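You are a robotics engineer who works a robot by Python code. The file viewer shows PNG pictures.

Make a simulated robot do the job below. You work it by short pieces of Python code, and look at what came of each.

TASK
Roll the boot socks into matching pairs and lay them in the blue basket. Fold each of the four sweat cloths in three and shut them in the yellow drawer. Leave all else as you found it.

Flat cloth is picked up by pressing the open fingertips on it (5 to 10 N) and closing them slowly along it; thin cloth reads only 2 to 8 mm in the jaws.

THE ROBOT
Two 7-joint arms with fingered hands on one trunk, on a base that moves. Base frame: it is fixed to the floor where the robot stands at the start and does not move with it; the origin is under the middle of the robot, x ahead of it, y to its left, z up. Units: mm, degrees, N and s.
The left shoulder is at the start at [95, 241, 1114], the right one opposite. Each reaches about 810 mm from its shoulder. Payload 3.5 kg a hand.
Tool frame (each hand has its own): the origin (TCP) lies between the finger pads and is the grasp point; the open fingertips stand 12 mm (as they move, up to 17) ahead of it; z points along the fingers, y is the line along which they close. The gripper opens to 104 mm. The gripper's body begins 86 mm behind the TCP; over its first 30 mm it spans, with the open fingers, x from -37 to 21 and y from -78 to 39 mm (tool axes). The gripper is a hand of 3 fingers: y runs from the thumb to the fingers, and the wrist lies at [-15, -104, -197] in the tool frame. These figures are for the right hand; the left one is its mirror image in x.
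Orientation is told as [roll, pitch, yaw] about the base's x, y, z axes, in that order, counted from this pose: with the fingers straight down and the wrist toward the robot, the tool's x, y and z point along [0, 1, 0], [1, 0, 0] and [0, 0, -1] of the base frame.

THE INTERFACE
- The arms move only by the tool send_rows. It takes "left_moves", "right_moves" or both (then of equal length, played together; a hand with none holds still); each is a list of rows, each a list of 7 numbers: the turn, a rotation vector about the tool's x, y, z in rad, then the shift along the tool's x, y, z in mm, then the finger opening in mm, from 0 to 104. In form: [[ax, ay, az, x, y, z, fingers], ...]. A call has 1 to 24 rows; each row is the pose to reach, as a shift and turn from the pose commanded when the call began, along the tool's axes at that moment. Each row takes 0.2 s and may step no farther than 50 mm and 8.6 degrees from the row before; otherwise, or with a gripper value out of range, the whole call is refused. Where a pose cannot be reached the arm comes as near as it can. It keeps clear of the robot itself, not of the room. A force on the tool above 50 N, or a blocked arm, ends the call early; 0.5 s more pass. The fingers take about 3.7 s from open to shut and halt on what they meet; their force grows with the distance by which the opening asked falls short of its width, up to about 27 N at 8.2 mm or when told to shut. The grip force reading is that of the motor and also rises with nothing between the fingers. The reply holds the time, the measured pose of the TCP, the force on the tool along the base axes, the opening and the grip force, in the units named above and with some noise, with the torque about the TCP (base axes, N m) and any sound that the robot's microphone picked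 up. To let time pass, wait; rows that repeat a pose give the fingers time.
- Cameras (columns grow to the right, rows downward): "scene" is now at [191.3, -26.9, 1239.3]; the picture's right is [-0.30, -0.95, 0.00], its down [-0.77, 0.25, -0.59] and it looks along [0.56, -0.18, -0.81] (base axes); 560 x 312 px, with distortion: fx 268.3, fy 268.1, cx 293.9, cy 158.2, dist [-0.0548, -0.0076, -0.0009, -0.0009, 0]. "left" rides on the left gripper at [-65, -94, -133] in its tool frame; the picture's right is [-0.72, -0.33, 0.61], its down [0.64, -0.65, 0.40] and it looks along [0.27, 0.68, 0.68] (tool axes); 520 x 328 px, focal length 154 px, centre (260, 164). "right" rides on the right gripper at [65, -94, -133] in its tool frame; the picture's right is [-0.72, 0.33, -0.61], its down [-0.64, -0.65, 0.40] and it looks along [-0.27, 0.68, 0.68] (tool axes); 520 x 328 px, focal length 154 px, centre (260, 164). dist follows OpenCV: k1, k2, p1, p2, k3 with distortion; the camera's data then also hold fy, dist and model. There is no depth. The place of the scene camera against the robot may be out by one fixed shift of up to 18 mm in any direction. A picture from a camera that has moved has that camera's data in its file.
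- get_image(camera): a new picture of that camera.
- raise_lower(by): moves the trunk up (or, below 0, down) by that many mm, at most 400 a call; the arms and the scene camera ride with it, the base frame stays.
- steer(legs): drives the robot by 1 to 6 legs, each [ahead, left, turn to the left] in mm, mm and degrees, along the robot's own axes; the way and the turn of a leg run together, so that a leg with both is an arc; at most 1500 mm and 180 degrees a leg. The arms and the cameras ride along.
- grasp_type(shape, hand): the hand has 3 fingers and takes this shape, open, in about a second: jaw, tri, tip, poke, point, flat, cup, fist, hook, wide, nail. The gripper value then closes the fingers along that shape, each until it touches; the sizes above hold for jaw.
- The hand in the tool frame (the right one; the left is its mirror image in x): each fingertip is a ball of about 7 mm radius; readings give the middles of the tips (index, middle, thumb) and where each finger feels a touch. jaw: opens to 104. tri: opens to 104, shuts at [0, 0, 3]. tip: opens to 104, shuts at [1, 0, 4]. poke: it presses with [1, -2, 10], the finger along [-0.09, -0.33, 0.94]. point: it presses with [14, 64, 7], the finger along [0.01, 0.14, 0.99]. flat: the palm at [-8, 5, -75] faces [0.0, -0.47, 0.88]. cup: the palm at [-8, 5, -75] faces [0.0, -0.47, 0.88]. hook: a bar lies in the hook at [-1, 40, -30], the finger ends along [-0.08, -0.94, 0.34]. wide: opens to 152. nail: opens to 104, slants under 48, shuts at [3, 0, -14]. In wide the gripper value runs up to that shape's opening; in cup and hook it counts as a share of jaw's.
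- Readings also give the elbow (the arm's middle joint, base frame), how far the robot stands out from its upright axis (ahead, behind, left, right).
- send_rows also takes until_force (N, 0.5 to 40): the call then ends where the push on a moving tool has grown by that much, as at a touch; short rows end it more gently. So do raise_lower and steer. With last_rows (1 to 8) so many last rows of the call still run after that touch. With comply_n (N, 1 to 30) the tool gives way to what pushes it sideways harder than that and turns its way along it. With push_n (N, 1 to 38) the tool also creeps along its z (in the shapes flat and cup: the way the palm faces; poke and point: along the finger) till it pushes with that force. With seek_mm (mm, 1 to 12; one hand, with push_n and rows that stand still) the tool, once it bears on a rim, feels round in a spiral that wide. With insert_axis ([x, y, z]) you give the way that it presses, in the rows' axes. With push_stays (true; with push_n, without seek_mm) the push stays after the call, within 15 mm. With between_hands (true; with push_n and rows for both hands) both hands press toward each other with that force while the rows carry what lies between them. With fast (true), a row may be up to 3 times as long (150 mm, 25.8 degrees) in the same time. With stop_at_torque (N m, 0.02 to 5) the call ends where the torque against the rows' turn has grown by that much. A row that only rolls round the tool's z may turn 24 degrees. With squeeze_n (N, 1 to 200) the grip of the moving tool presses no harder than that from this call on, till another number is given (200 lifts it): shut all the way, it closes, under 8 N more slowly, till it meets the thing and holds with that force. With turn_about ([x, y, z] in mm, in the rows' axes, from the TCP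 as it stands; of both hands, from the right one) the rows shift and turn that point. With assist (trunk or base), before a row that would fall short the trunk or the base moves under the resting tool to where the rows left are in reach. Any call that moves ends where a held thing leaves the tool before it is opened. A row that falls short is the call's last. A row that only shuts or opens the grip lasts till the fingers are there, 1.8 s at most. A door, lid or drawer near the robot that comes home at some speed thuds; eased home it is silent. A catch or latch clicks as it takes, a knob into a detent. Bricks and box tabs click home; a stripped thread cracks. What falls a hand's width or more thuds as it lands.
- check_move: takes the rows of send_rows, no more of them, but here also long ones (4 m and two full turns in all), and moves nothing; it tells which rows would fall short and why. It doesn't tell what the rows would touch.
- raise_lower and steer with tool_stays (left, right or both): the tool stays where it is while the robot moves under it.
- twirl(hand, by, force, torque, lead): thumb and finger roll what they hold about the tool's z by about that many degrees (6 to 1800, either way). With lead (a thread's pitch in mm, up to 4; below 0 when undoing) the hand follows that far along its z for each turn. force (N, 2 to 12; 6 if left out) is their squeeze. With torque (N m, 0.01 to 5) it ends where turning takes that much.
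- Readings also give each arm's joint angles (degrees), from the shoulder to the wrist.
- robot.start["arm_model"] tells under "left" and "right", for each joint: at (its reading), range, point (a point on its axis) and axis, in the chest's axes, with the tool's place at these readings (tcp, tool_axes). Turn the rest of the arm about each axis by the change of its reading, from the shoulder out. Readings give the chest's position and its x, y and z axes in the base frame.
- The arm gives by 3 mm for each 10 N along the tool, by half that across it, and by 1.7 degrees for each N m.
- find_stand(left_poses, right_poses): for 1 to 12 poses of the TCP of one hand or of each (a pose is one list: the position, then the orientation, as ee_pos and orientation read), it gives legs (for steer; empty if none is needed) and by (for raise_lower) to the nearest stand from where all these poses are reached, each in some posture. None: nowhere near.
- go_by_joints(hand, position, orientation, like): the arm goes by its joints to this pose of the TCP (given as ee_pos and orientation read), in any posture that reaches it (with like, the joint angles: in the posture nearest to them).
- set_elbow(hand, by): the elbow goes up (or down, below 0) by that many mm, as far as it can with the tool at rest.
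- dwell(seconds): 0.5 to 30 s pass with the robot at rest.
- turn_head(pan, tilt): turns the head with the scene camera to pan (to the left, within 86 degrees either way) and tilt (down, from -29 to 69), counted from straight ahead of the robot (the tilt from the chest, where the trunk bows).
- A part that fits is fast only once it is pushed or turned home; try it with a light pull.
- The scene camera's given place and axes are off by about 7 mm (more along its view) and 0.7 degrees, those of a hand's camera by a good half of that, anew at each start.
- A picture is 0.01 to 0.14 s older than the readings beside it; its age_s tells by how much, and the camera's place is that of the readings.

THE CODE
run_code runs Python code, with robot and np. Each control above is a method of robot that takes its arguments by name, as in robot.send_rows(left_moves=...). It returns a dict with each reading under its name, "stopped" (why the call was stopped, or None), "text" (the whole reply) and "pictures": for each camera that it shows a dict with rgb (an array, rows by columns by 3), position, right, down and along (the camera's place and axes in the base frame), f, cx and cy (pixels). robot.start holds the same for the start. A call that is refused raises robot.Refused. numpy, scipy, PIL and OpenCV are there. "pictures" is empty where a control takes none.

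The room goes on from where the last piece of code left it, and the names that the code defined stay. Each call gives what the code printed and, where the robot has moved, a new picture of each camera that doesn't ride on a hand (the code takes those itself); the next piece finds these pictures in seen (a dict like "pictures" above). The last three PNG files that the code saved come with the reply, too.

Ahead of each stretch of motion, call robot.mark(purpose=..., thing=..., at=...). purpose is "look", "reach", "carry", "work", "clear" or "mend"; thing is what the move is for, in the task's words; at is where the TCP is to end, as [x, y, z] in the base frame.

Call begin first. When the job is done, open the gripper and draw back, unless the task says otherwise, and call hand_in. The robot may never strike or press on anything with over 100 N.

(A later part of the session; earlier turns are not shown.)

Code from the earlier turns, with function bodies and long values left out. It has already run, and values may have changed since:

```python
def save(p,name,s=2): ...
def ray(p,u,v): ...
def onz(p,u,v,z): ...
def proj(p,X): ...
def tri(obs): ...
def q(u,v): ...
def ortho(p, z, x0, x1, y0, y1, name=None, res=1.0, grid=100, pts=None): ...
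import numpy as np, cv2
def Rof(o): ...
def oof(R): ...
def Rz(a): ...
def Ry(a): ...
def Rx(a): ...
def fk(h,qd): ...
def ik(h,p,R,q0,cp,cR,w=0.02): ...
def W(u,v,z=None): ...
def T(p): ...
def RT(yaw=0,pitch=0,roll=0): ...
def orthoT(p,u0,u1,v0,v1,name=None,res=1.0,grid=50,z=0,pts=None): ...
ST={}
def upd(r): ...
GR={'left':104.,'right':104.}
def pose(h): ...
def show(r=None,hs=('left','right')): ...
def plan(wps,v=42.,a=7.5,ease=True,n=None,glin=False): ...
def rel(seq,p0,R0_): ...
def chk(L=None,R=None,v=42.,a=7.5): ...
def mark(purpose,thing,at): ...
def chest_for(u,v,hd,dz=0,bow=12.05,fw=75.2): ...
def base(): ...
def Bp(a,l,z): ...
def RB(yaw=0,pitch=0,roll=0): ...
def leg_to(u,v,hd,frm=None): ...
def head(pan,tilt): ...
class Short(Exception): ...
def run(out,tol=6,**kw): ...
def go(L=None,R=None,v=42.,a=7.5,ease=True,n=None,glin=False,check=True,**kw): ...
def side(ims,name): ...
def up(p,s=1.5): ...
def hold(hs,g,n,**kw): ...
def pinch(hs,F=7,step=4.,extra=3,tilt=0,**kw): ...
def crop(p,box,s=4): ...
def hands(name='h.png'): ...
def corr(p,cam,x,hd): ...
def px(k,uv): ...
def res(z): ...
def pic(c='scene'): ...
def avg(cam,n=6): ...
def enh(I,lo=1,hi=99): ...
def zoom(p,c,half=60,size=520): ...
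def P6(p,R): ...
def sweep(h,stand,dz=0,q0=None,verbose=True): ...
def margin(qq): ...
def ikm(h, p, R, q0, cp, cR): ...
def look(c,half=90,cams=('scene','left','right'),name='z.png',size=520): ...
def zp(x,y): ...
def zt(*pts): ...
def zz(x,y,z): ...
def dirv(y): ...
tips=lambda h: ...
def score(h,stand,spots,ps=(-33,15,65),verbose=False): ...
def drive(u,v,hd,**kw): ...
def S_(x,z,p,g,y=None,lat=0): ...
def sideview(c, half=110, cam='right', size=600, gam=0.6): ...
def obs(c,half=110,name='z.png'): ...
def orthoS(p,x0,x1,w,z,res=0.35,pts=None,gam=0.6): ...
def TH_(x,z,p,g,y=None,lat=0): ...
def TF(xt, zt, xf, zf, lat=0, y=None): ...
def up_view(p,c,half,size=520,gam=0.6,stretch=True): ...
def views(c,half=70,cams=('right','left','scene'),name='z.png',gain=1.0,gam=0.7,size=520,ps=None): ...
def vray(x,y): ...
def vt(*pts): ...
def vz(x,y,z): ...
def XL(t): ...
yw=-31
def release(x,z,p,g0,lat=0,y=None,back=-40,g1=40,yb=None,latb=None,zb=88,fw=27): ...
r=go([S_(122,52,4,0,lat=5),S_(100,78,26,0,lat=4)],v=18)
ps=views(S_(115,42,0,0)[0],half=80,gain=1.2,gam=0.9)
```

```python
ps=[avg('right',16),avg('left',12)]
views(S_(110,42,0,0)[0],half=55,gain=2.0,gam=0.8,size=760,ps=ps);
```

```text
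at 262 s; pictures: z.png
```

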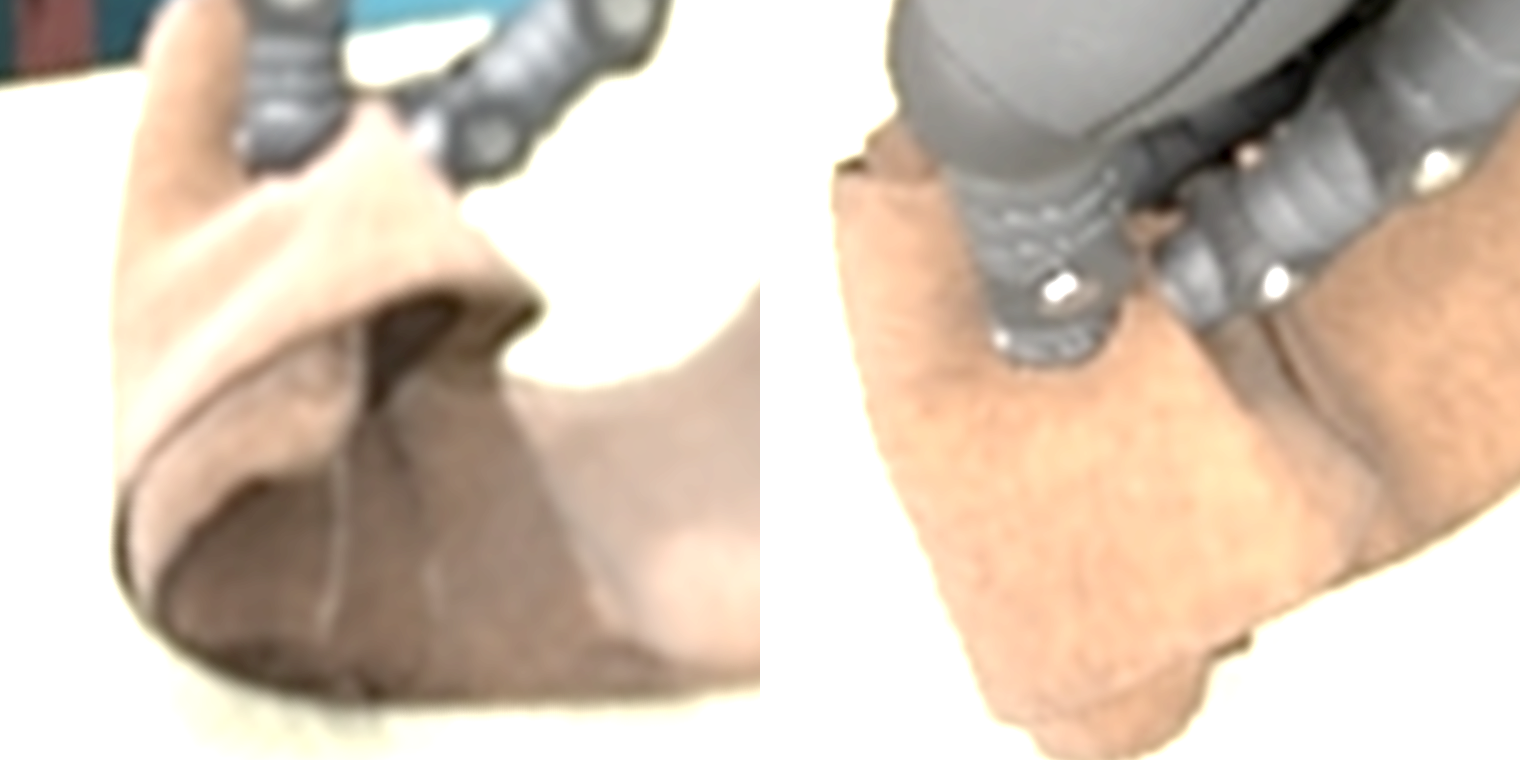

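```python
mark('work','brown boot socks',S_(104,43,0,0)[0])
r=go([S_(88,60,50,0,lat=4),S_(90,44,65,0,lat=4),S_(104,43,66,0,lat=4)],v=13); show(r,['left'])
ps=views(S_(90,28,0,0)[0],half=70,gain=1.4,gam=0.9)
```

```text
| left joints allow a turn about the tool's z of: [50.0, -90.0]
left T [134.  586.9  42.7] rpy [  0.2  66.1 -30.7] g 2.1 gf 27.5 F [0.8, 1.8, -0.3] q [65, 33, -95, 68, 84, -89, 20]
base [-268.4  406.2] -13.9 chest [-243.  399.  490.] bow 4.1 t 264.3
at 264 s; pictures: scene, z.png
```

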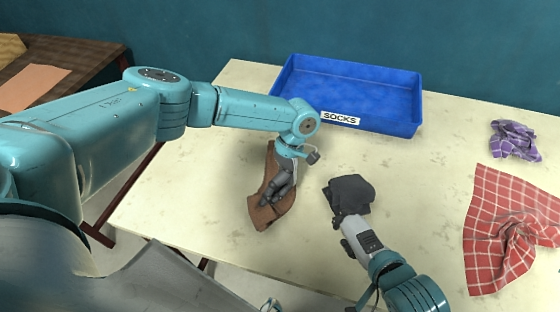

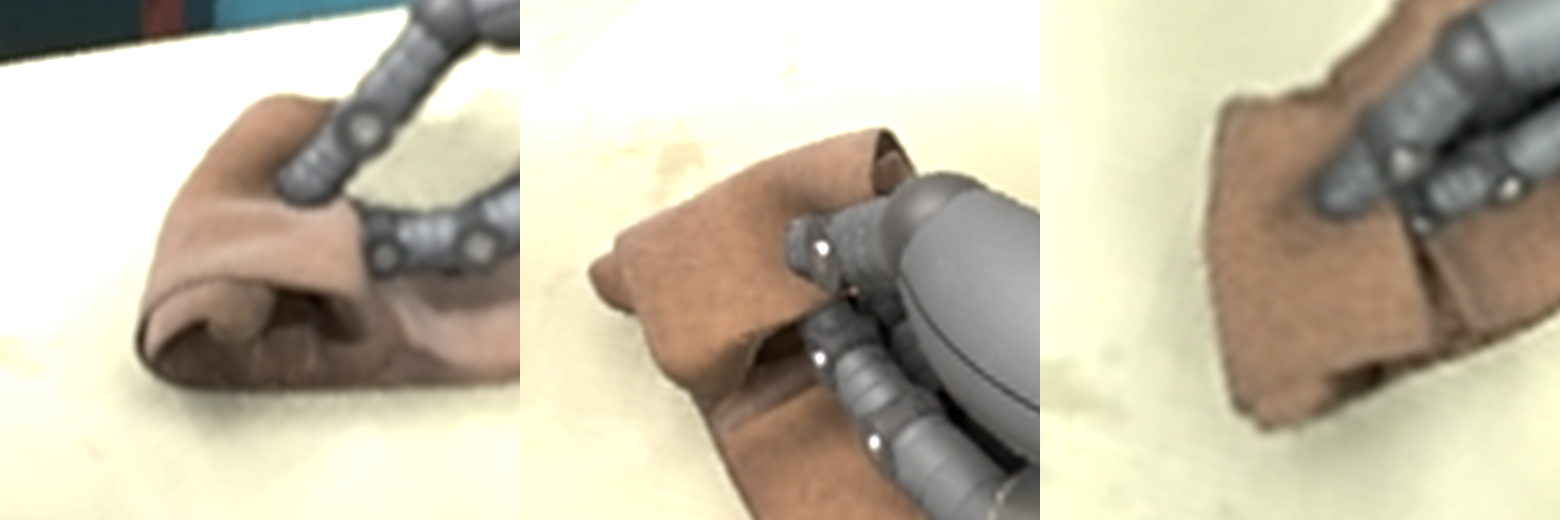

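```python
r=release(104,43,66,16,lat=4,back=-18,g1=40,fw=25); show(r,['left'])
ps=views(S_(90,22,0,0)[0],half=70,gain=1.4,gam=0.9)
side([orthoS(p,30,290,110,20,res=0.45,gam=0.8) for p in ps[1:]],'o1.png')
```

```text
| left joints allow a turn about the tool's z of: [20.0, -110.0]
left T [118.1 596.1  88.2] rpy [  0.1  -6.  -31. ] g 37.5 gf 0.0 F [0.2, -0.2, -0.3] q [42, 80, -89, 132, -5, -41, 80]
base [-268.4  406.2] -13.9 chest [-244.  399.  491.] bow 4.1 t 268.2
at 268 s; pictures: scene, z.png, o1.png
```

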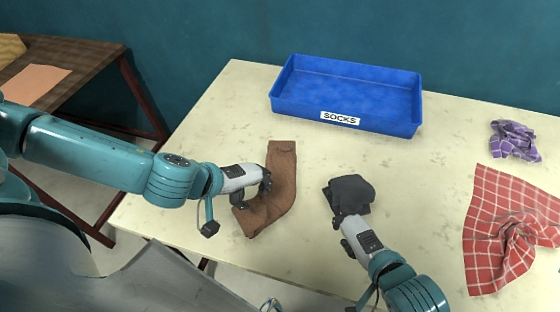

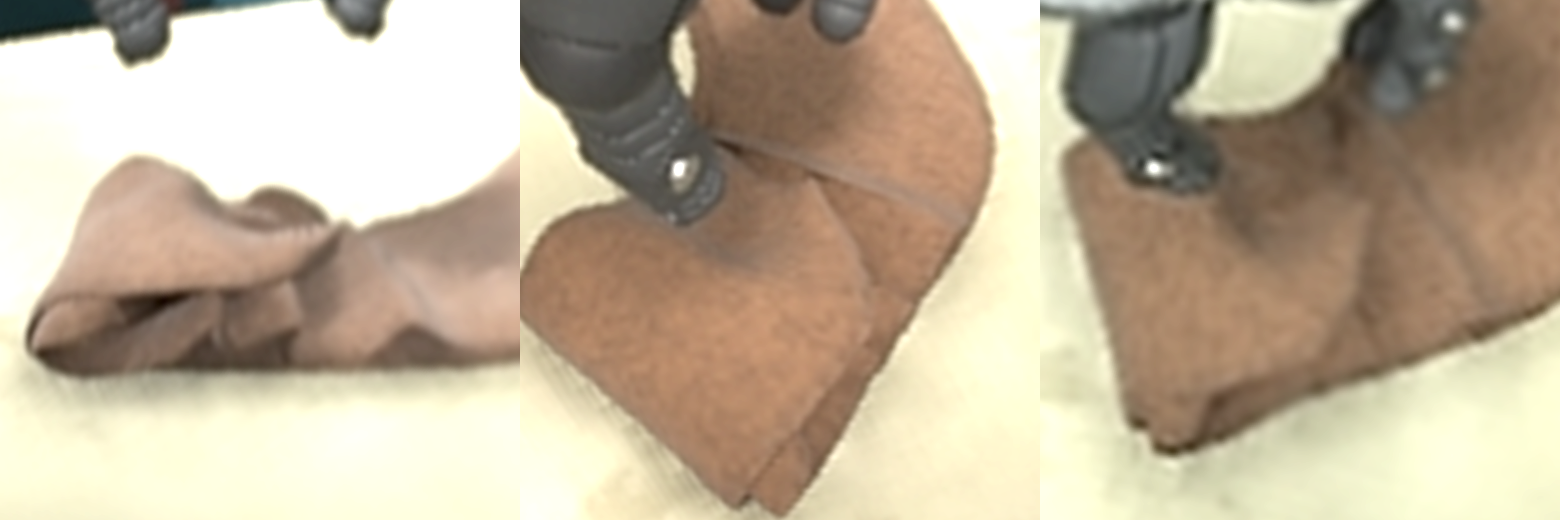

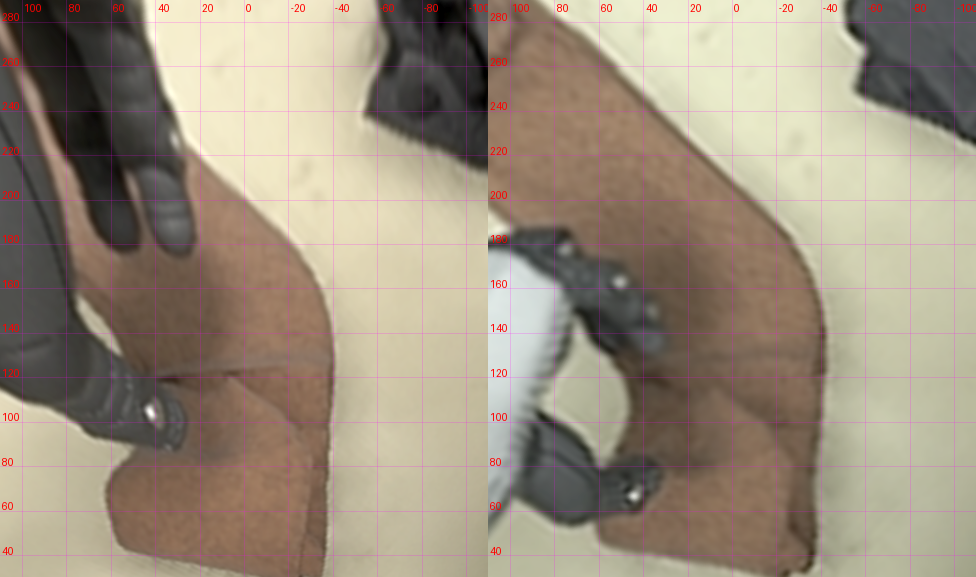

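```python
r=go([TF(20,48,92,60,lat=10),TF(20,11.5,92,23,lat=10)],v=20)
r=go([TF(50,11,91,23,lat=10),S_(82,18.5,-24,0,lat=10)],n=13,ease=False,glin=True); r=hold(['left'],0,1); show(r,['left'])
ps=views(S_(85,22,0,0,lat=8)[0],half=75,gain=1.4,gam=0.9,name='z0.png')
r=go([S_(84,45,0,0,lat=10),S_(104,70,36,0,lat=12,y=-24)],v=18); show(r,['left'])
ps=views(S_(105,40,0,0,lat=10)[0],half=80,gain=1.4,gam=0.9)
```

```text
| left_mean force: [-1.23, -0.24, 0.71]
  | right_mean force: [-0.03, 0.86, 0.17]
  | left joints allow a turn about the tool's z of: [80.0, -170.0]
left T [118.6 603.4  17.5] rpy [ -0.1 -24.  -31.1] g 10.5 gf 26.6 F [-1.1, -0.2, 0.7] q [24, 71, -90, 112, -64, -44, 126]
base [-268.4  406.2] -13.9 chest [-243.  399.  490.] bow 4.1 t 273.5
  | left joints allow a turn about the tool's z of: [120.0, -150.0]
left T [138.4 593.9  70.1] rpy [ -0.1  36.  -24. ] g 6.6 gf 27.0 F [1.4, 1.2, -0.4] q [69, 58, -96, 106, 67, -67, 44]
base [-268.5  406.3] -13.9 chest [-243.  399.  490.] bow 4.1 t 276.0
at 276 s; pictures: scene, z0.png, z.png
```

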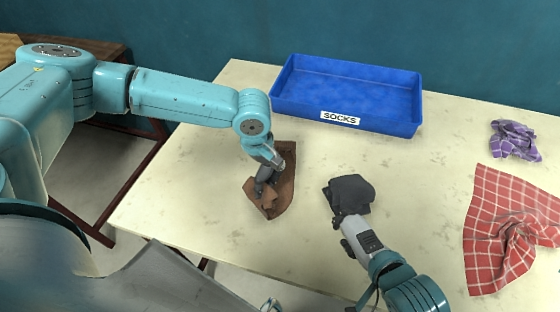

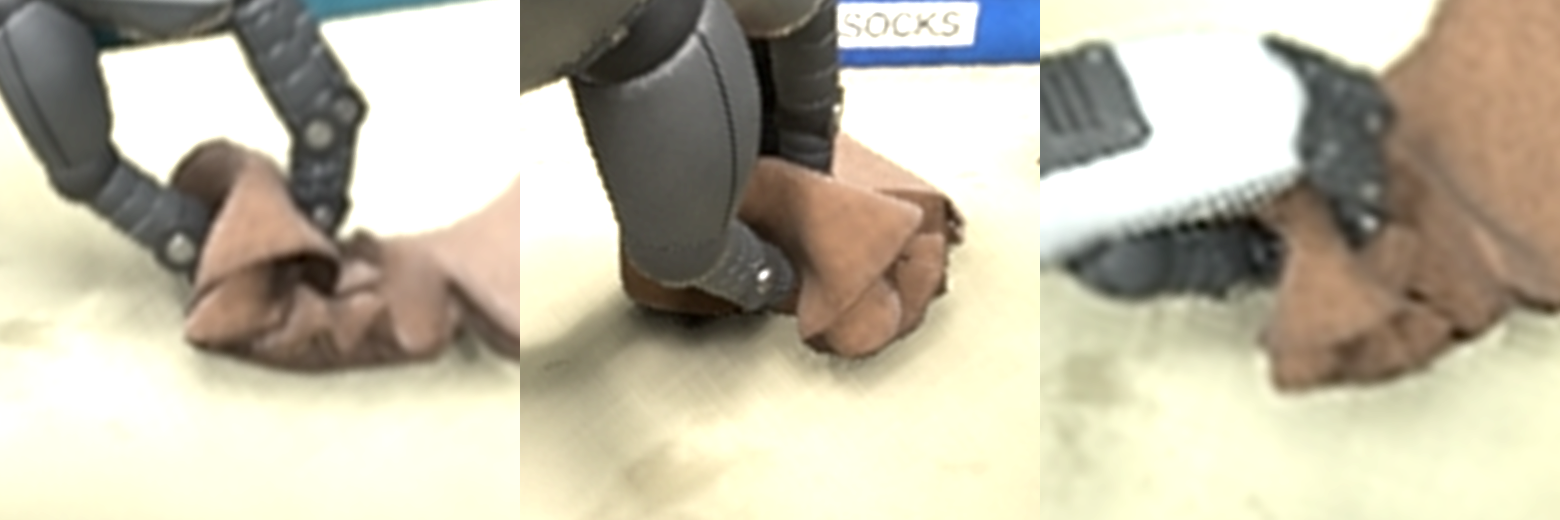

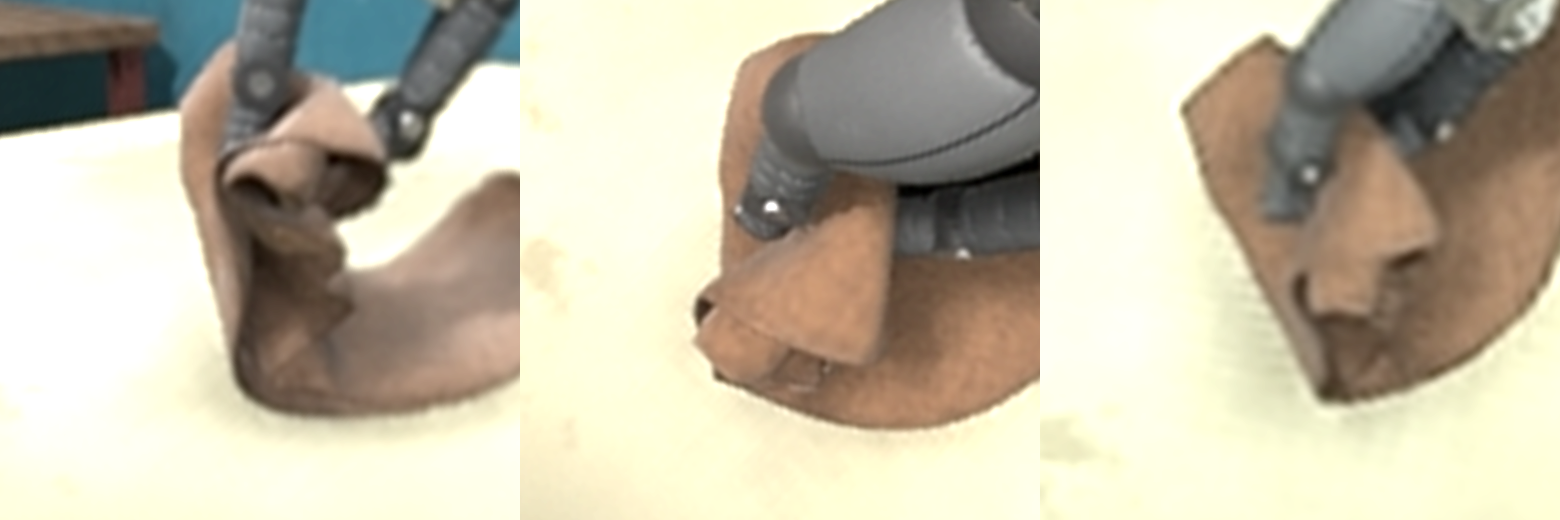

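```python
r=go([S_(114,56,56,0,lat=17,y=-14),S_(128,46,66,0,lat=24,y=-4)],v=13); show(r,['left'])
ps=views(S_(120,28,0,0,lat=20)[0],half=75,gain=1.4,gam=0.9,name='z0.png')
org=T(pose('left')[0])[:2]; yw=-4
r=release(0,46,66,22,back=-15,g1=52,fw=27,zb=95); show(r,['left'])
ps=views(S_(-8,25,0,0)[0],half=80,gain=1.4,gam=0.9)
side([orthoS(p,-90,220,110,20,res=0.5,gam=0.8) for p in ps[1:]],'o1.png')
```

```text
| left joints allow a turn about the tool's z of: [40.0, -60.0]
left T [165.3 591.6  45.5] rpy [ 0.2 65.9 -3.7] g 6.0 gf 26.6 F [2.1, 2.3, 0.2] q [65, 35, -92, 55, 96, -86, 28]
base [-268.5  406.2] -13.9 chest [-243.  399.  490.] bow 4.1 t 277.8
  | left joints allow a turn about the tool's z of: [50.0, -80.0]
left T [150.2 592.2  94.6] rpy [ 0.1 -6.1 -4.3] g 50.7 gf 0.1 F [-1.3, -0.1, -0.5] q [57, 69, -102, 133, 0, -70, 101]
base [-268.4  406.2] -13.9 chest [-243.  399.  490.] bow 4.1 t 287.4
at 287 s; pictures: scene, z0.png, z.png, o1.png
```

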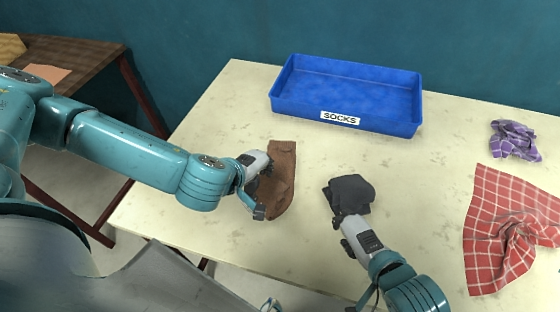

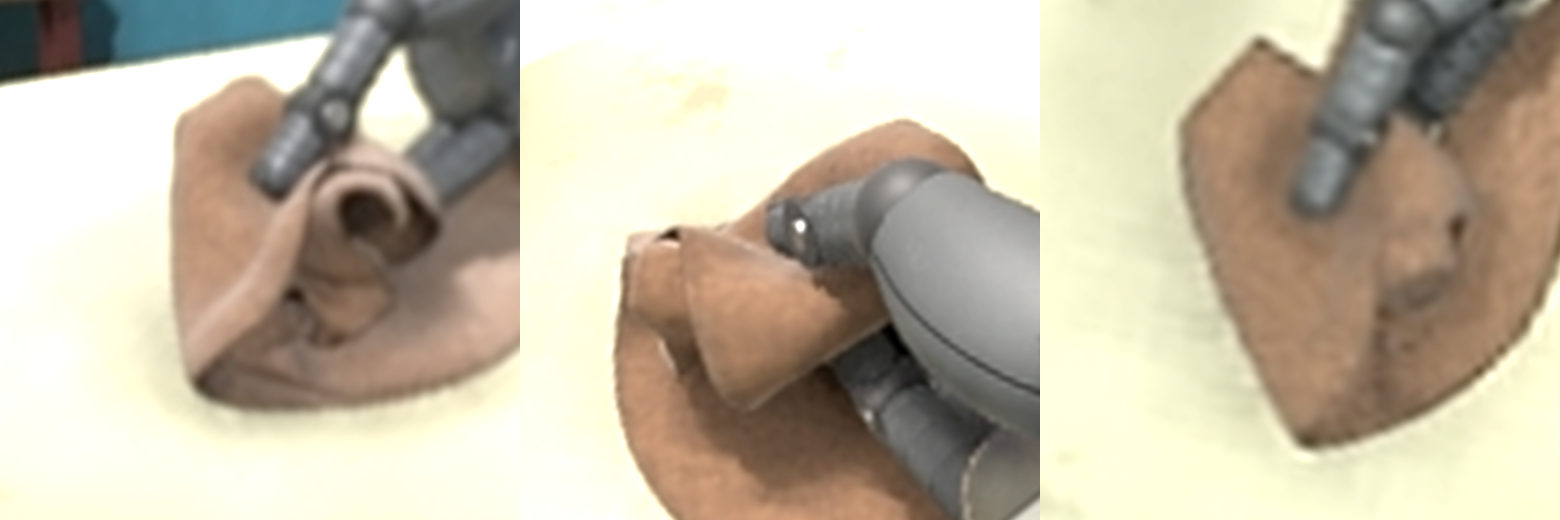

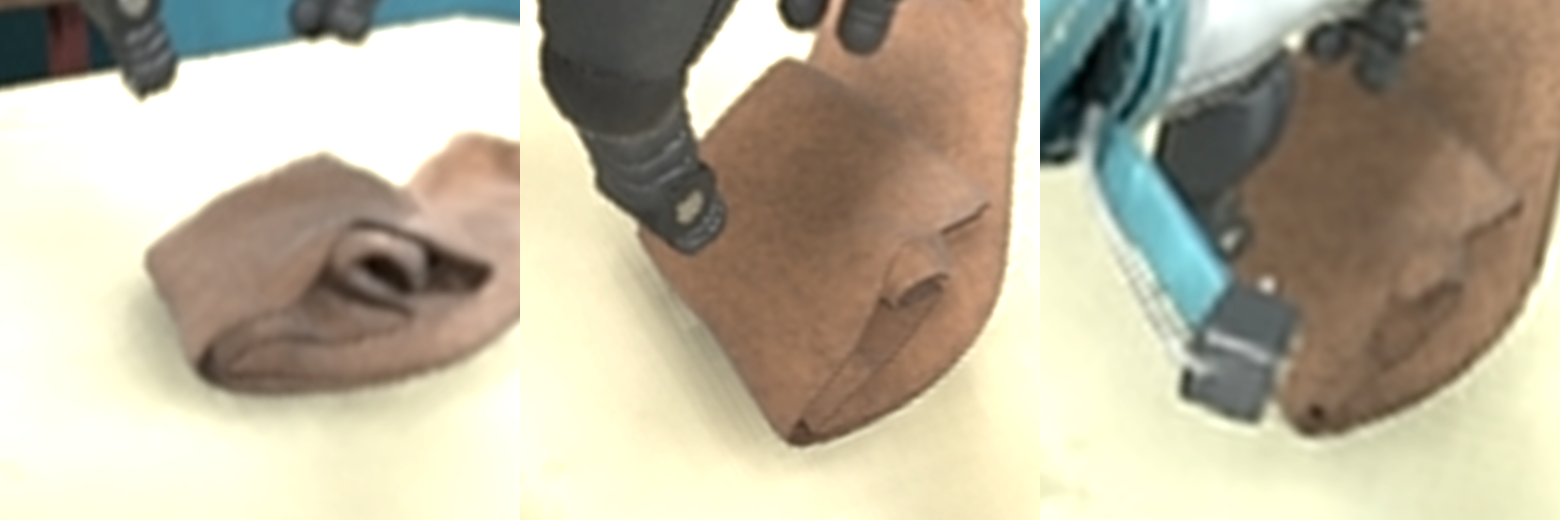

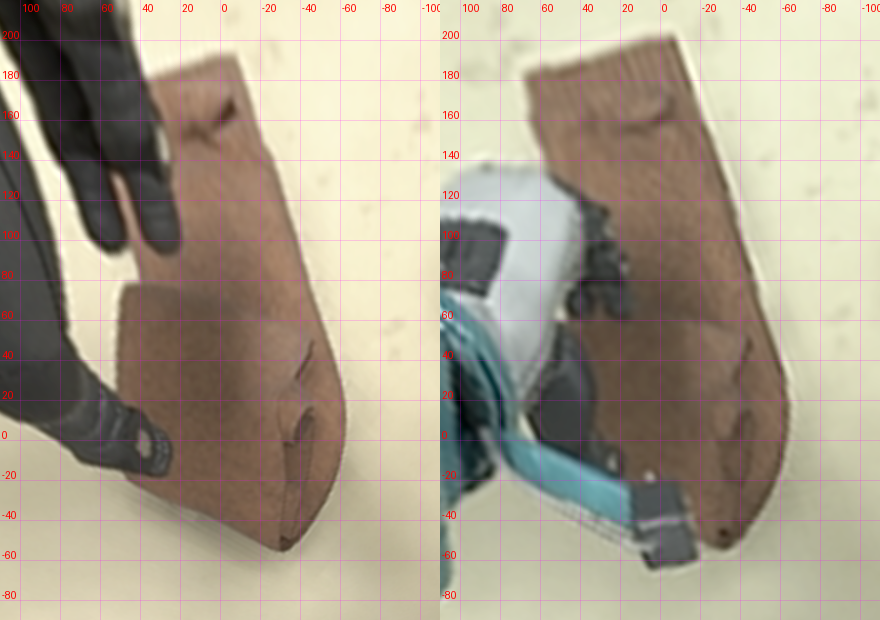

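```python
r=go([TF(-52,52,28,66,lat=8,y=-9),TF(-52,11.5,28,27,lat=8,y=-9)],v=21)
r=go([TF(-20,11,27,26,lat=5,y=-6),S_(15,20,-24,4,lat=2,y=-3)],n=14,ease=False,glin=True); r=hold(['left'],3,1); show(r,['left'])
r=go([S_(12,47,0,3,lat=2,y=0),S_(18,72,36,3,lat=2,y=8)],v=18); show(r,['left'])
ps=views(S_(22,42,0,0,lat=0)[0],half=85,gain=1.4,gam=0.9)
side([orthoS(p,-90,220,110,12,res=0.5,gam=0.8) for p in ps[2:]],'o1.png')
```

```text
| left_mean force: [-1.69, 0.27, 2.01]
  | right_mean force: [0.06, 0.97, 0.2]
  | left joints allow a turn about the tool's z of: [310.0, -120.0]
left T [180.1 592.6  20.6] rpy [ -0.2 -24.1  -3.1] g 12.3 gf 27.3 F [-1.6, 0.3, 1.9] q [41, 57, -103, 112, -34, -73, 121]
base [-268.4  406.2] -13.9 chest [-244.  399.  491.] bow 4.1 t 293.1
  | left joints allow a turn about the tool's z of: [110.0, -110.0]
left T [183.7 592.5  71.2] rpy [-0.  36.2  8.3] g 6.0 gf 12.8 F [1.5, 1.2, -0.3] q [70, 56, -96, 97, 72, -67, 68]
base [-268.5  406.3] -13.9 chest [-243.  399.  489.] bow 4.1 t 296.0
at 296 s; pictures: scene, z.png, o1.png
```

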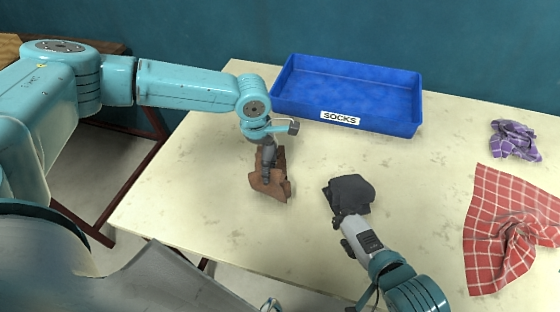

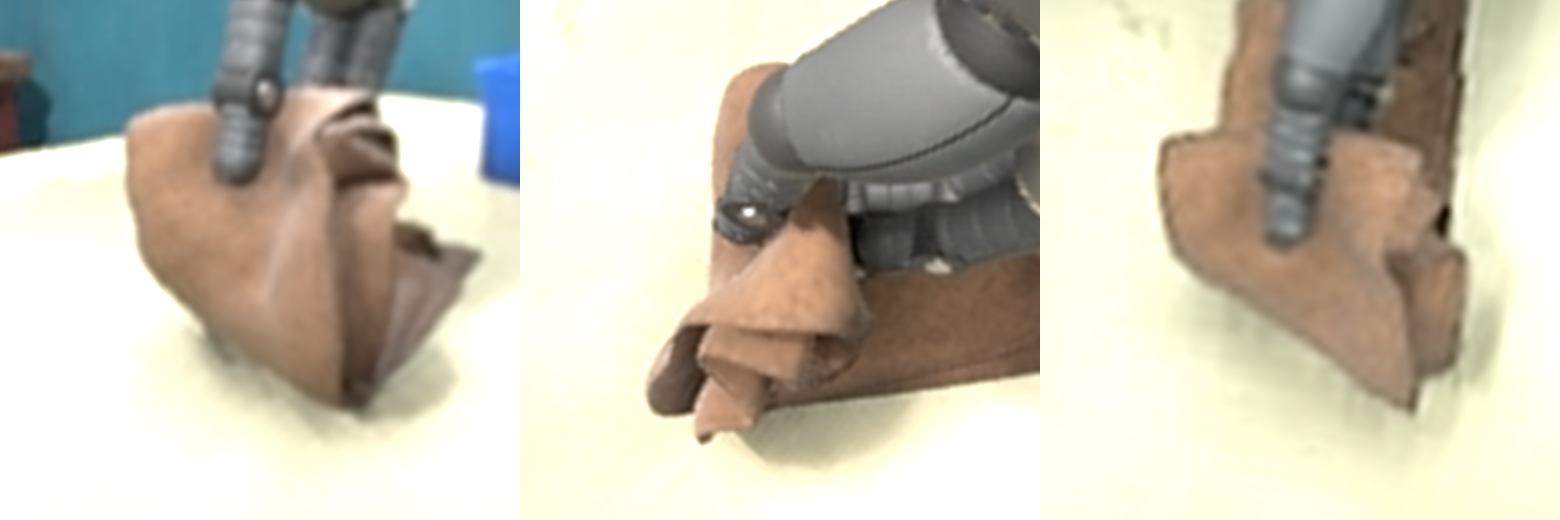

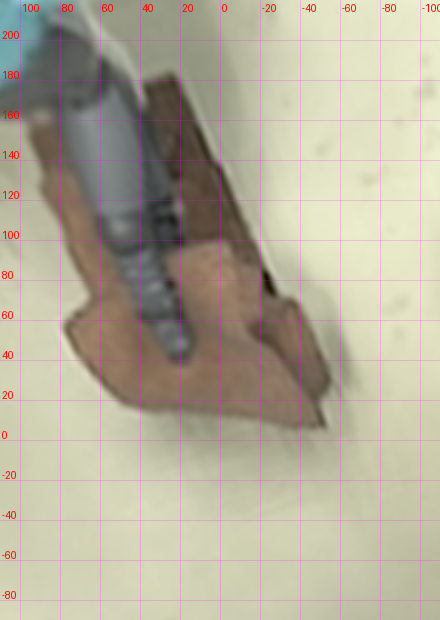

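```python
r=go([S_(30,59,56,3,lat=7,y=13),S_(44,48,66,3,lat=13,y=16)],v=13); show(r,['left'])
org=T(pose('left')[0])[:2]; yw=16
r=release(0,48,66,24,back=-15,g1=58,fw=26,zb=100); show(r,['left'])
ps=views(S_(-5,25,0,0)[0],half=80,gain=1.4,gam=0.9)
side([orthoS(p,-90,170,110,20,res=0.5,gam=0.8) for p in ps[1:]],'o1.png')
```

```text
| left joints allow a turn about the tool's z of: [30.0, -20.0]
left T [209.4 601.1  47.8] rpy [-0.9 65.9 15.3] g 4.2 gf 5.6 F [2.5, 2.6, 0.8] q [65, 33, -89, 37, 103, -86, 30]
base [-268.5  406.2] -13.9 chest [-243.  399.  489.] bow 4.1 t 297.9
  | left joints allow a turn about the tool's z of: [80.0, -70.0]
left T [194.7 597.1 100.5] rpy [ 0.1 -5.9 15.8] g 57.0 gf 0.0 F [-0.5, 0.0, -0.2] q [67, 60, -105, 126, 13, -84, 115]
base [-268.4  406.3] -13.9 chest [-244.  399.  490.] bow 4.1 t 302.1
at 302 s; pictures: scene, z.png, o1.png
```

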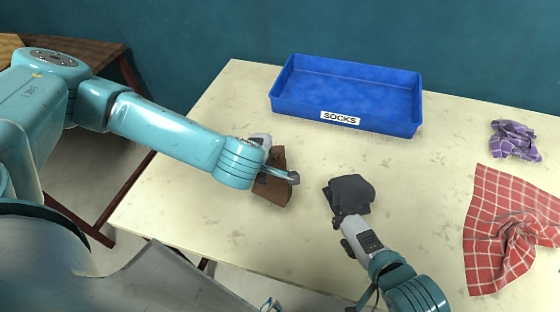

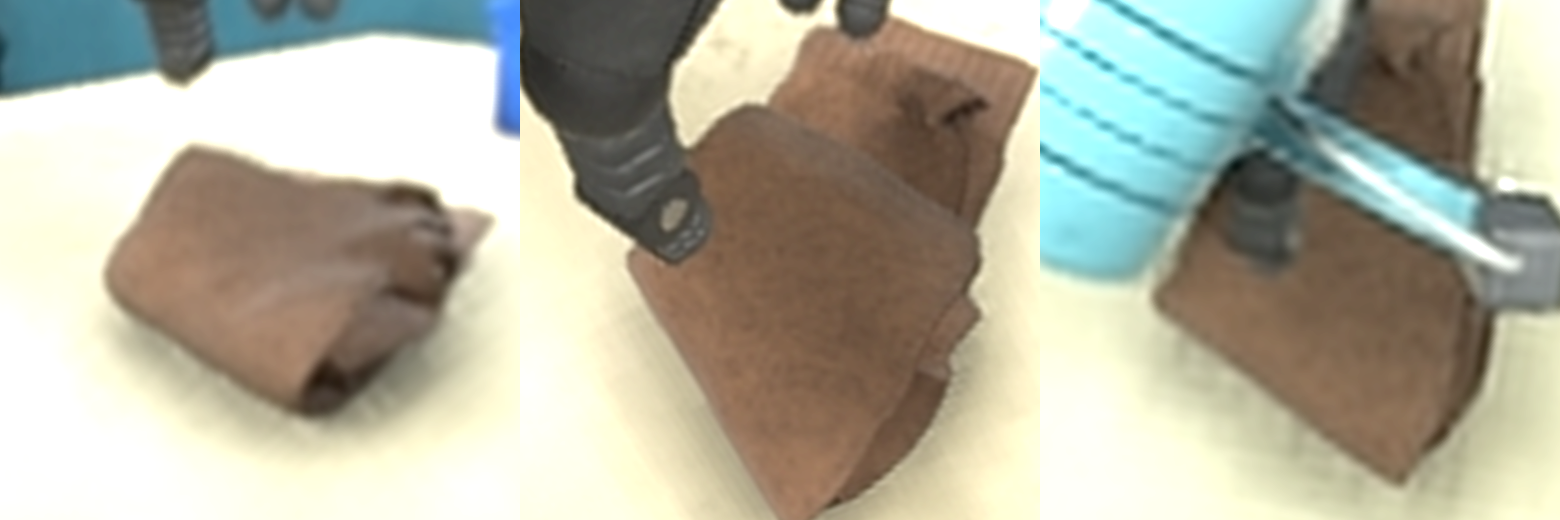

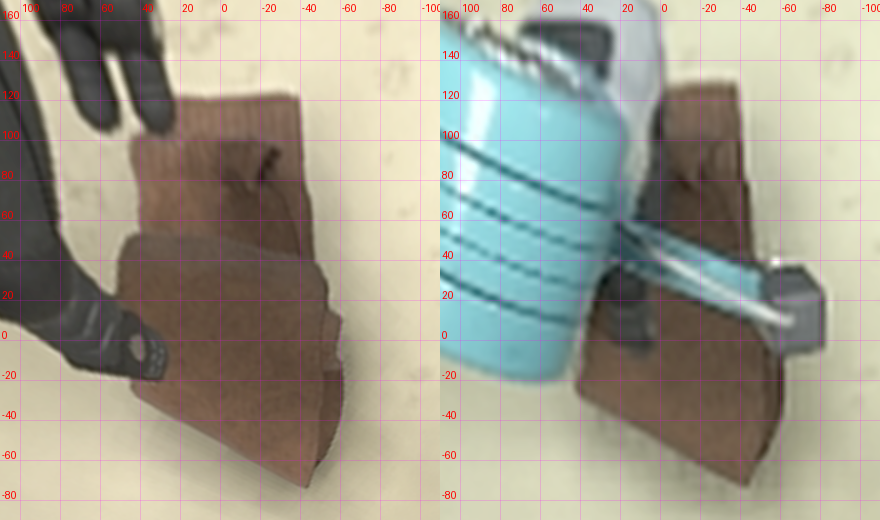

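```python
r=go([TF(-64,54,14,68,lat=2,y=9),TF(-64,11.5,14,29,lat=2,y=9)],v=21)
r=go([TF(-32,11,13,28,lat=-2,y=12),S_(-1,21,-24,6,lat=-4,y=14)],n=14,ease=False,glin=True); r=hold(['left'],3,1); show(r,['left'])
r=go([S_(-14,48,0,3,lat=-4,y=14),S_(-24,74,36,3,lat=-4,y=14),S_(-16,62,56,3,lat=-4,y=14),S_(-8,51,66,3,lat=-4,y=14)],v=16); show(r,['left'])
ps=views(S_(-15,35,0,0,lat=0)[0],half=85,gain=1.4,gam=0.9)
```

```text
| left_mean force: [-2.47, -0.25, 2.77]
  | right_mean force: [0.34, 1.11, 0.2]
  | left joints allow a turn about the tool's z of: [340.0, -90.0]
left T [209.3 597.4  21.5] rpy [ -0.1 -24.   14.1] g 12.3 gf 27.2 F [-2.4, 0.4, 3.1] q [52, 48, -110, 107, -16, -88, 128]
base [-268.4  406.3] -13.9 chest [-244.  399.  490.] bow 4.1 t 308.1
  | left joints allow a turn about the tool's z of: [40.0, -30.0]
left T [202.7 594.8  50.3] rpy [ 0.1 65.6 14.2] g 6.0 gf 11.1 F [2.4, 3.0, 0.4] q [66, 34, -93, 41, 105, -84, 32]
base [-268.5  406.2] -13.9 chest [-244.  399.  491.] bow 4.1 t 311.7
at 312 s; pictures: scene, z.png
```

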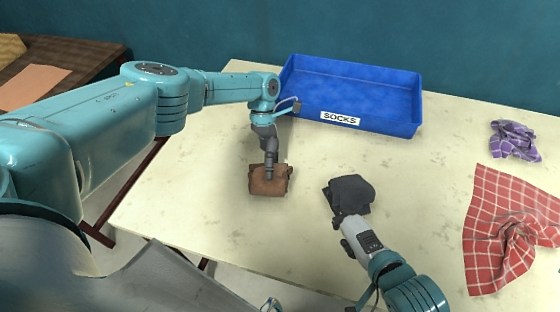

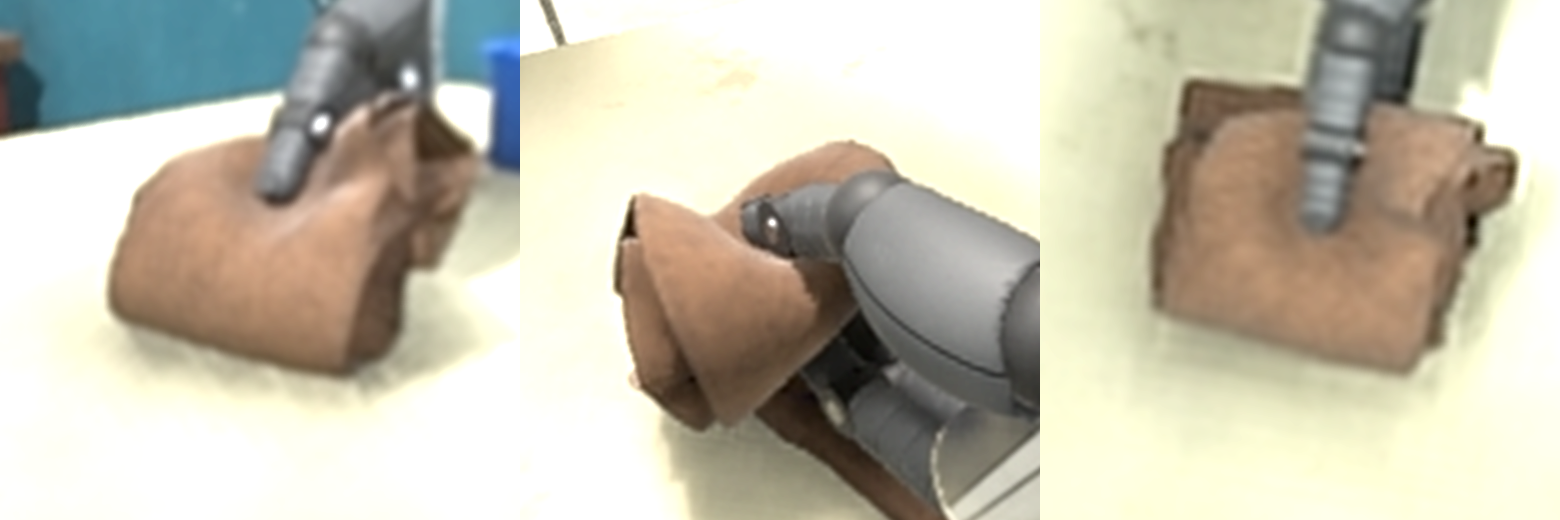

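```python
org=T(pose('left')[0])[:2]; yw=14
r=release(0,50,66,24,back=-5,g1=96,fw=26,zb=110,yb=8); show(r,['left'])
ps=views(S_(0,28,0,0)[0],half=85,gain=1.4,gam=0.9)
side([enh(orthoT(p,100,360,290,700,res=0.55,z=20,grid=20)) for p in ps[1:]],'o1.png')
```

```text
| left joints allow a turn about the tool's z of: [70.0, -80.0]
left T [197.9 593.1 110.1] rpy [-0.1 -6.4  7.8] g 93.3 gf 0.0 F [-0.8, -0.5, -0.1] q [71, 63, -109, 128, 11, -77, 110]
base [-268.4  406.2] -13.9 chest [-243.  399.  490.] bow 4.1 t 315.9
at 316 s; pictures: scene, z.png, o1.png
```

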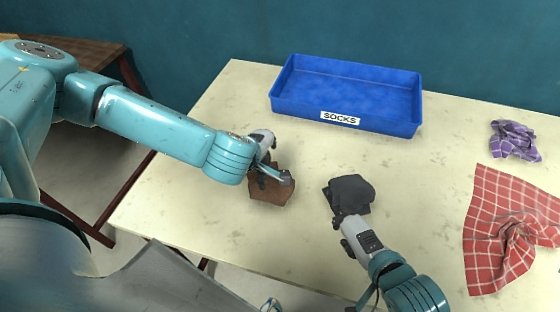

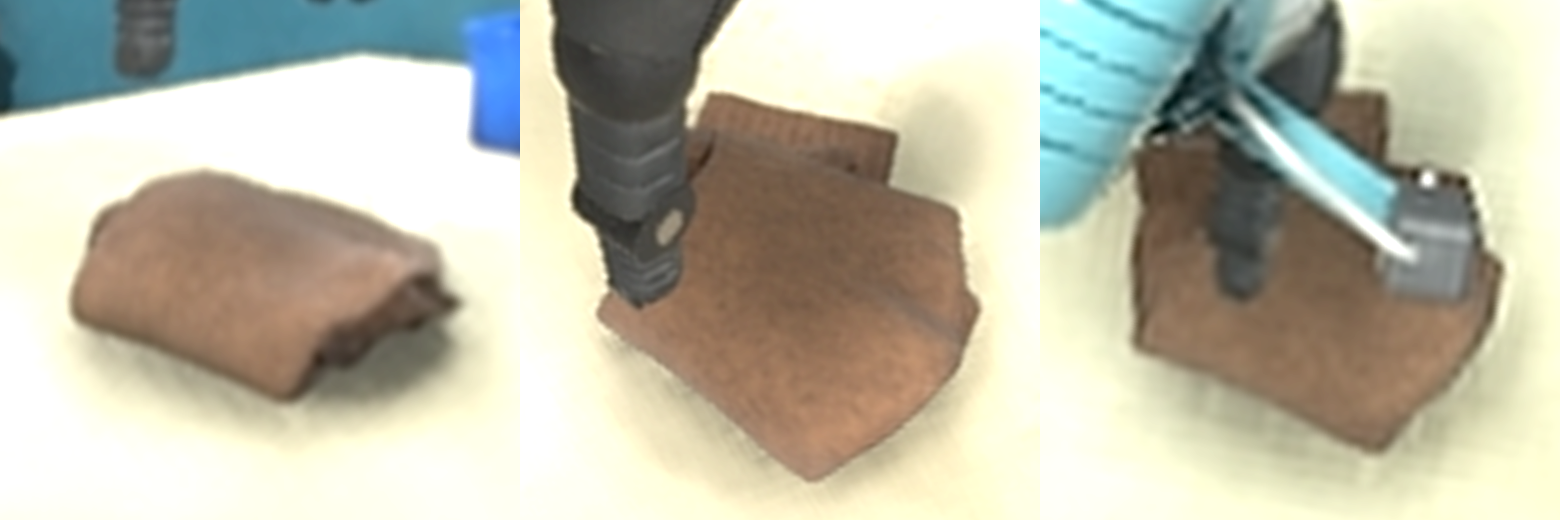

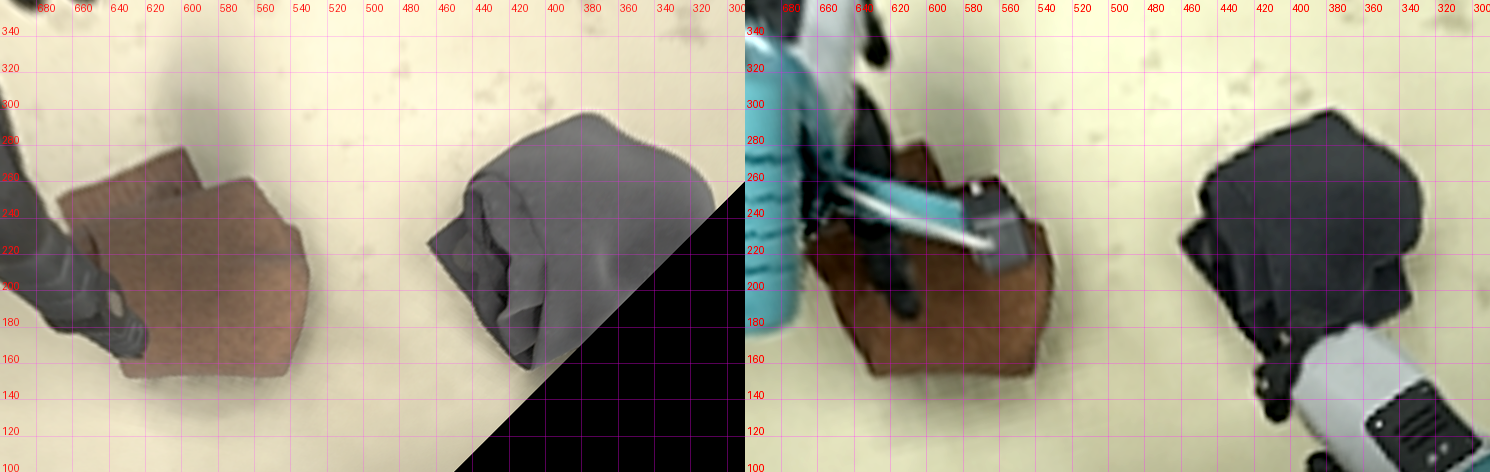

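```python
def TP(pt,pf,roll=0):
    # pose from thumb-ball and finger-ball centres given in table axes
    pt=np.array(pt,float);pf=np.array(pf,float);d=pf-pt;span=np.linalg.norm(d)
    y=np.degrees(np.arctan2(d[1],d[0]));p=np.degrees(np.arctan2(-d[2],np.hypot(*d[:2])))-np.degrees(1.7/span)
    R=RT(y,p,roll); g=min(104,span-15)
    return (W(*pt)-R@np.array([0,-(g/2+8),2.5]),R,g)
Lw=[TP((141,590,85),(257,612,92)),TP((141,590,75),(257,612,82)),TP((141,590,12.5),(257,612,17))]
Rw=[(W(135,375,110),RT(30,-12),104),TP((163,365,78),(271,413,82)),TP((163,365,12.5),(271,413,15))]
mark('reach','rolled sock pairs',Rw[-1][0])
r=go(Lw[:2],Rw[:2],n=14); r=go(Lw[2:],Rw[2:],v=18); show(r)
Lc=TP((178,597,13),(228,606,19)); Rc=TP((192,378,13),(240,399,18))
r=go([Lc],[Rc],n=13,ease=False,glin=True); show(r)
a,b=pic('left'),pic('right'); side([up(a),up(b)],'h.png')
```

```text
| left joints allow a turn about the tool's z of: [350.0, -110.0]
  | right joints allow a turn about the tool's z of: [30.0, -60.0]
left T [199.3 600.9  17.7] rpy [ 0.2 -3.4 10.8] g 95.7 gf 0.1 F [-0.7, -0.3, -0.4] q [62, 55, -110, 111, 7, -69, 117]
right T [217.4 388.8  18.6] rpy [ 0.1 -2.3 23.7] g 103.5 gf 0.0 F [-0.3, 0.7, 4.1] q [42, -2, -66, 66, 16, -49, 28]
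base [-268.5  406.2] -13.9 chest [-244.  399.  491.] bow 4.1 t 321.1
  | left joints allow a turn about the tool's z of: [340.0, -100.0]
  | right joints allow a turn about the tool's z of: [30.0, -70.0]
left T [203.3 602.   19.9] rpy [-0.2 -8.1 10.1] g 38.7 gf 19.1 F [-0.9, 0.1, 0.1] q [60, 55, -110, 111, 0, -72, 120]
right T [215.3 388.2  16.4] rpy [-0.2 -6.7 23.7] g 31.2 gf 9.7 F [-0.1, 0.0, 0.1] q [39, 0, -66, 69, 11, -46, 30]
base [-268.4  406.3] -13.9 chest [-243.  399.  490.] bow 4.1 t 324.5
at 325 s; pictures: scene, h.png
```

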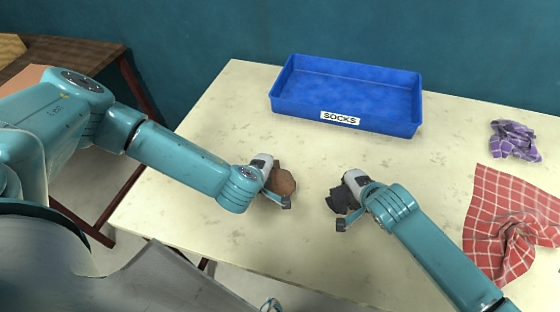

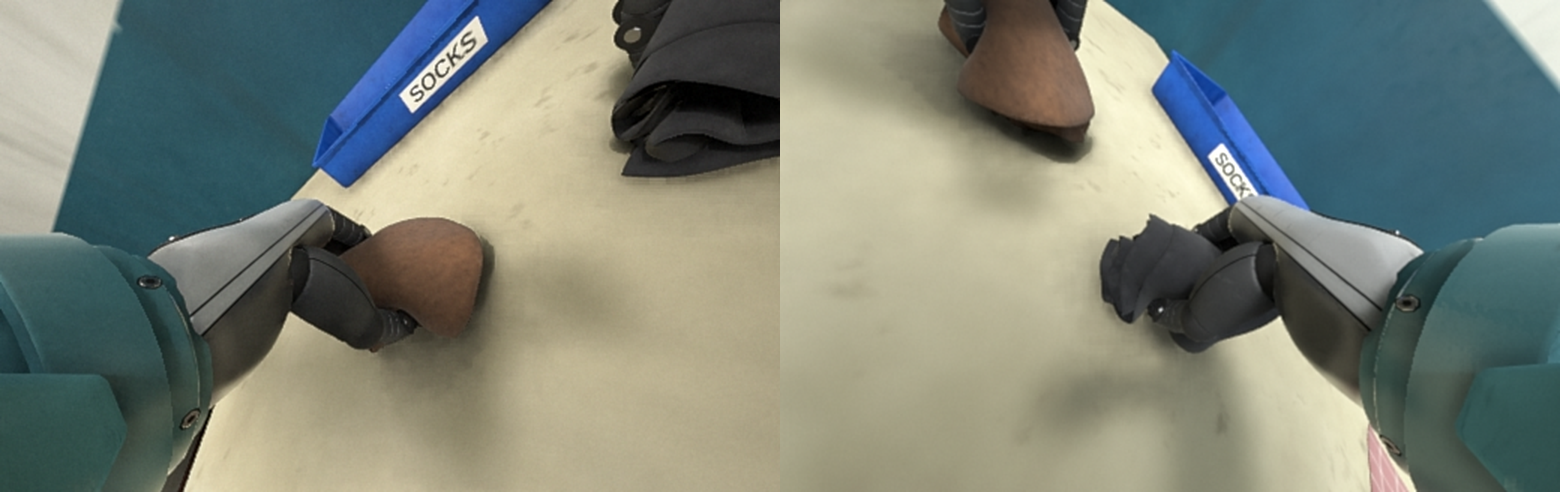

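```python
gl,gr=GR['left'],GR['right']
mark('carry','rolled sock pairs',W(590,370,25))
r=go([(W(210,602,70),RT(8,-7),gl),(W(290,590,140),RT(-5,-8),gl)],[(W(220,388,70),RT(22,-7),gr),(W(290,365,140),RT(8,-8),gr)],v=32); show(r)
a,b=pic('left'),pic('right'); side([up(a),up(b)],'h.png')
r=drive(-220,465,0,tool_stays='both'); show(r)
r=upd(robot.raise_lower(by=-230,tool_stays='both')); show(r); print(ST['trunk travel left (down, up)'])
head(0,30)
```

```text
| left joints allow a turn about the tool's z of: [40.0, -120.0]
  | right joints allow a turn about the tool's z of: [50.0, -70.0]
left T [289.8 588.7 140.8] rpy [ 0.2 -8.1 -5.1] g 18.6 gf 0.0 F [-0.5, -0.1, -0.5] q [82, 63, -109, 113, 20, -55, 91]
right T [289.2 364.8 141.2] rpy [-0.1 -8.4  7.9] g 24.6 gf 0.3 F [-0.4, 0.3, 0.4] q [55, -2, -66, 72, 14, -63, 46]
base [-268.5  406.3] -13.9 chest [-244.  399.  490.] bow 4.1 t 327.6
left T [289.4 588.9 140.1] rpy [ 0.3 -8.2 -5.1] g 18.6 gf 0.3 F [-1.0, 0.3, -1.1] q [80, 37, -106, 109, 22, -64, 91]
right T [289.8 364.3 140.5] rpy [-0.1 -8.   8. ] g 24.6 gf 0.2 F [-0.4, 0.3, -0.5] q [43, 28, -58, 107, 12, -74, 54]
base [-218.3  463.1] -0.1 chest [-194.  464.  490.] bow 4.1 t 331.3
left T [289.1 589.  141.1] rpy [ 0.3 -8.3 -5.1] g 18.6 gf 0.5 F [-1.0, -0.2, -0.9] q [115, 44, -85, 133, 58, -90, 84]
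right T [289.6 363.7 141.1] rpy [-0.1 -8.1  8. ] g 24.6 gf 0.3 F [0.0, 0.4, -0.2] q [80, 26, -47, 131, 39, -115, 60]
base [-218.4  463.1] -0.1 chest [-121.  464.  261.] bow 16.0 t 335.6
[-151.0, 603.0]
at 337 s; pictures: scene, h.png
```

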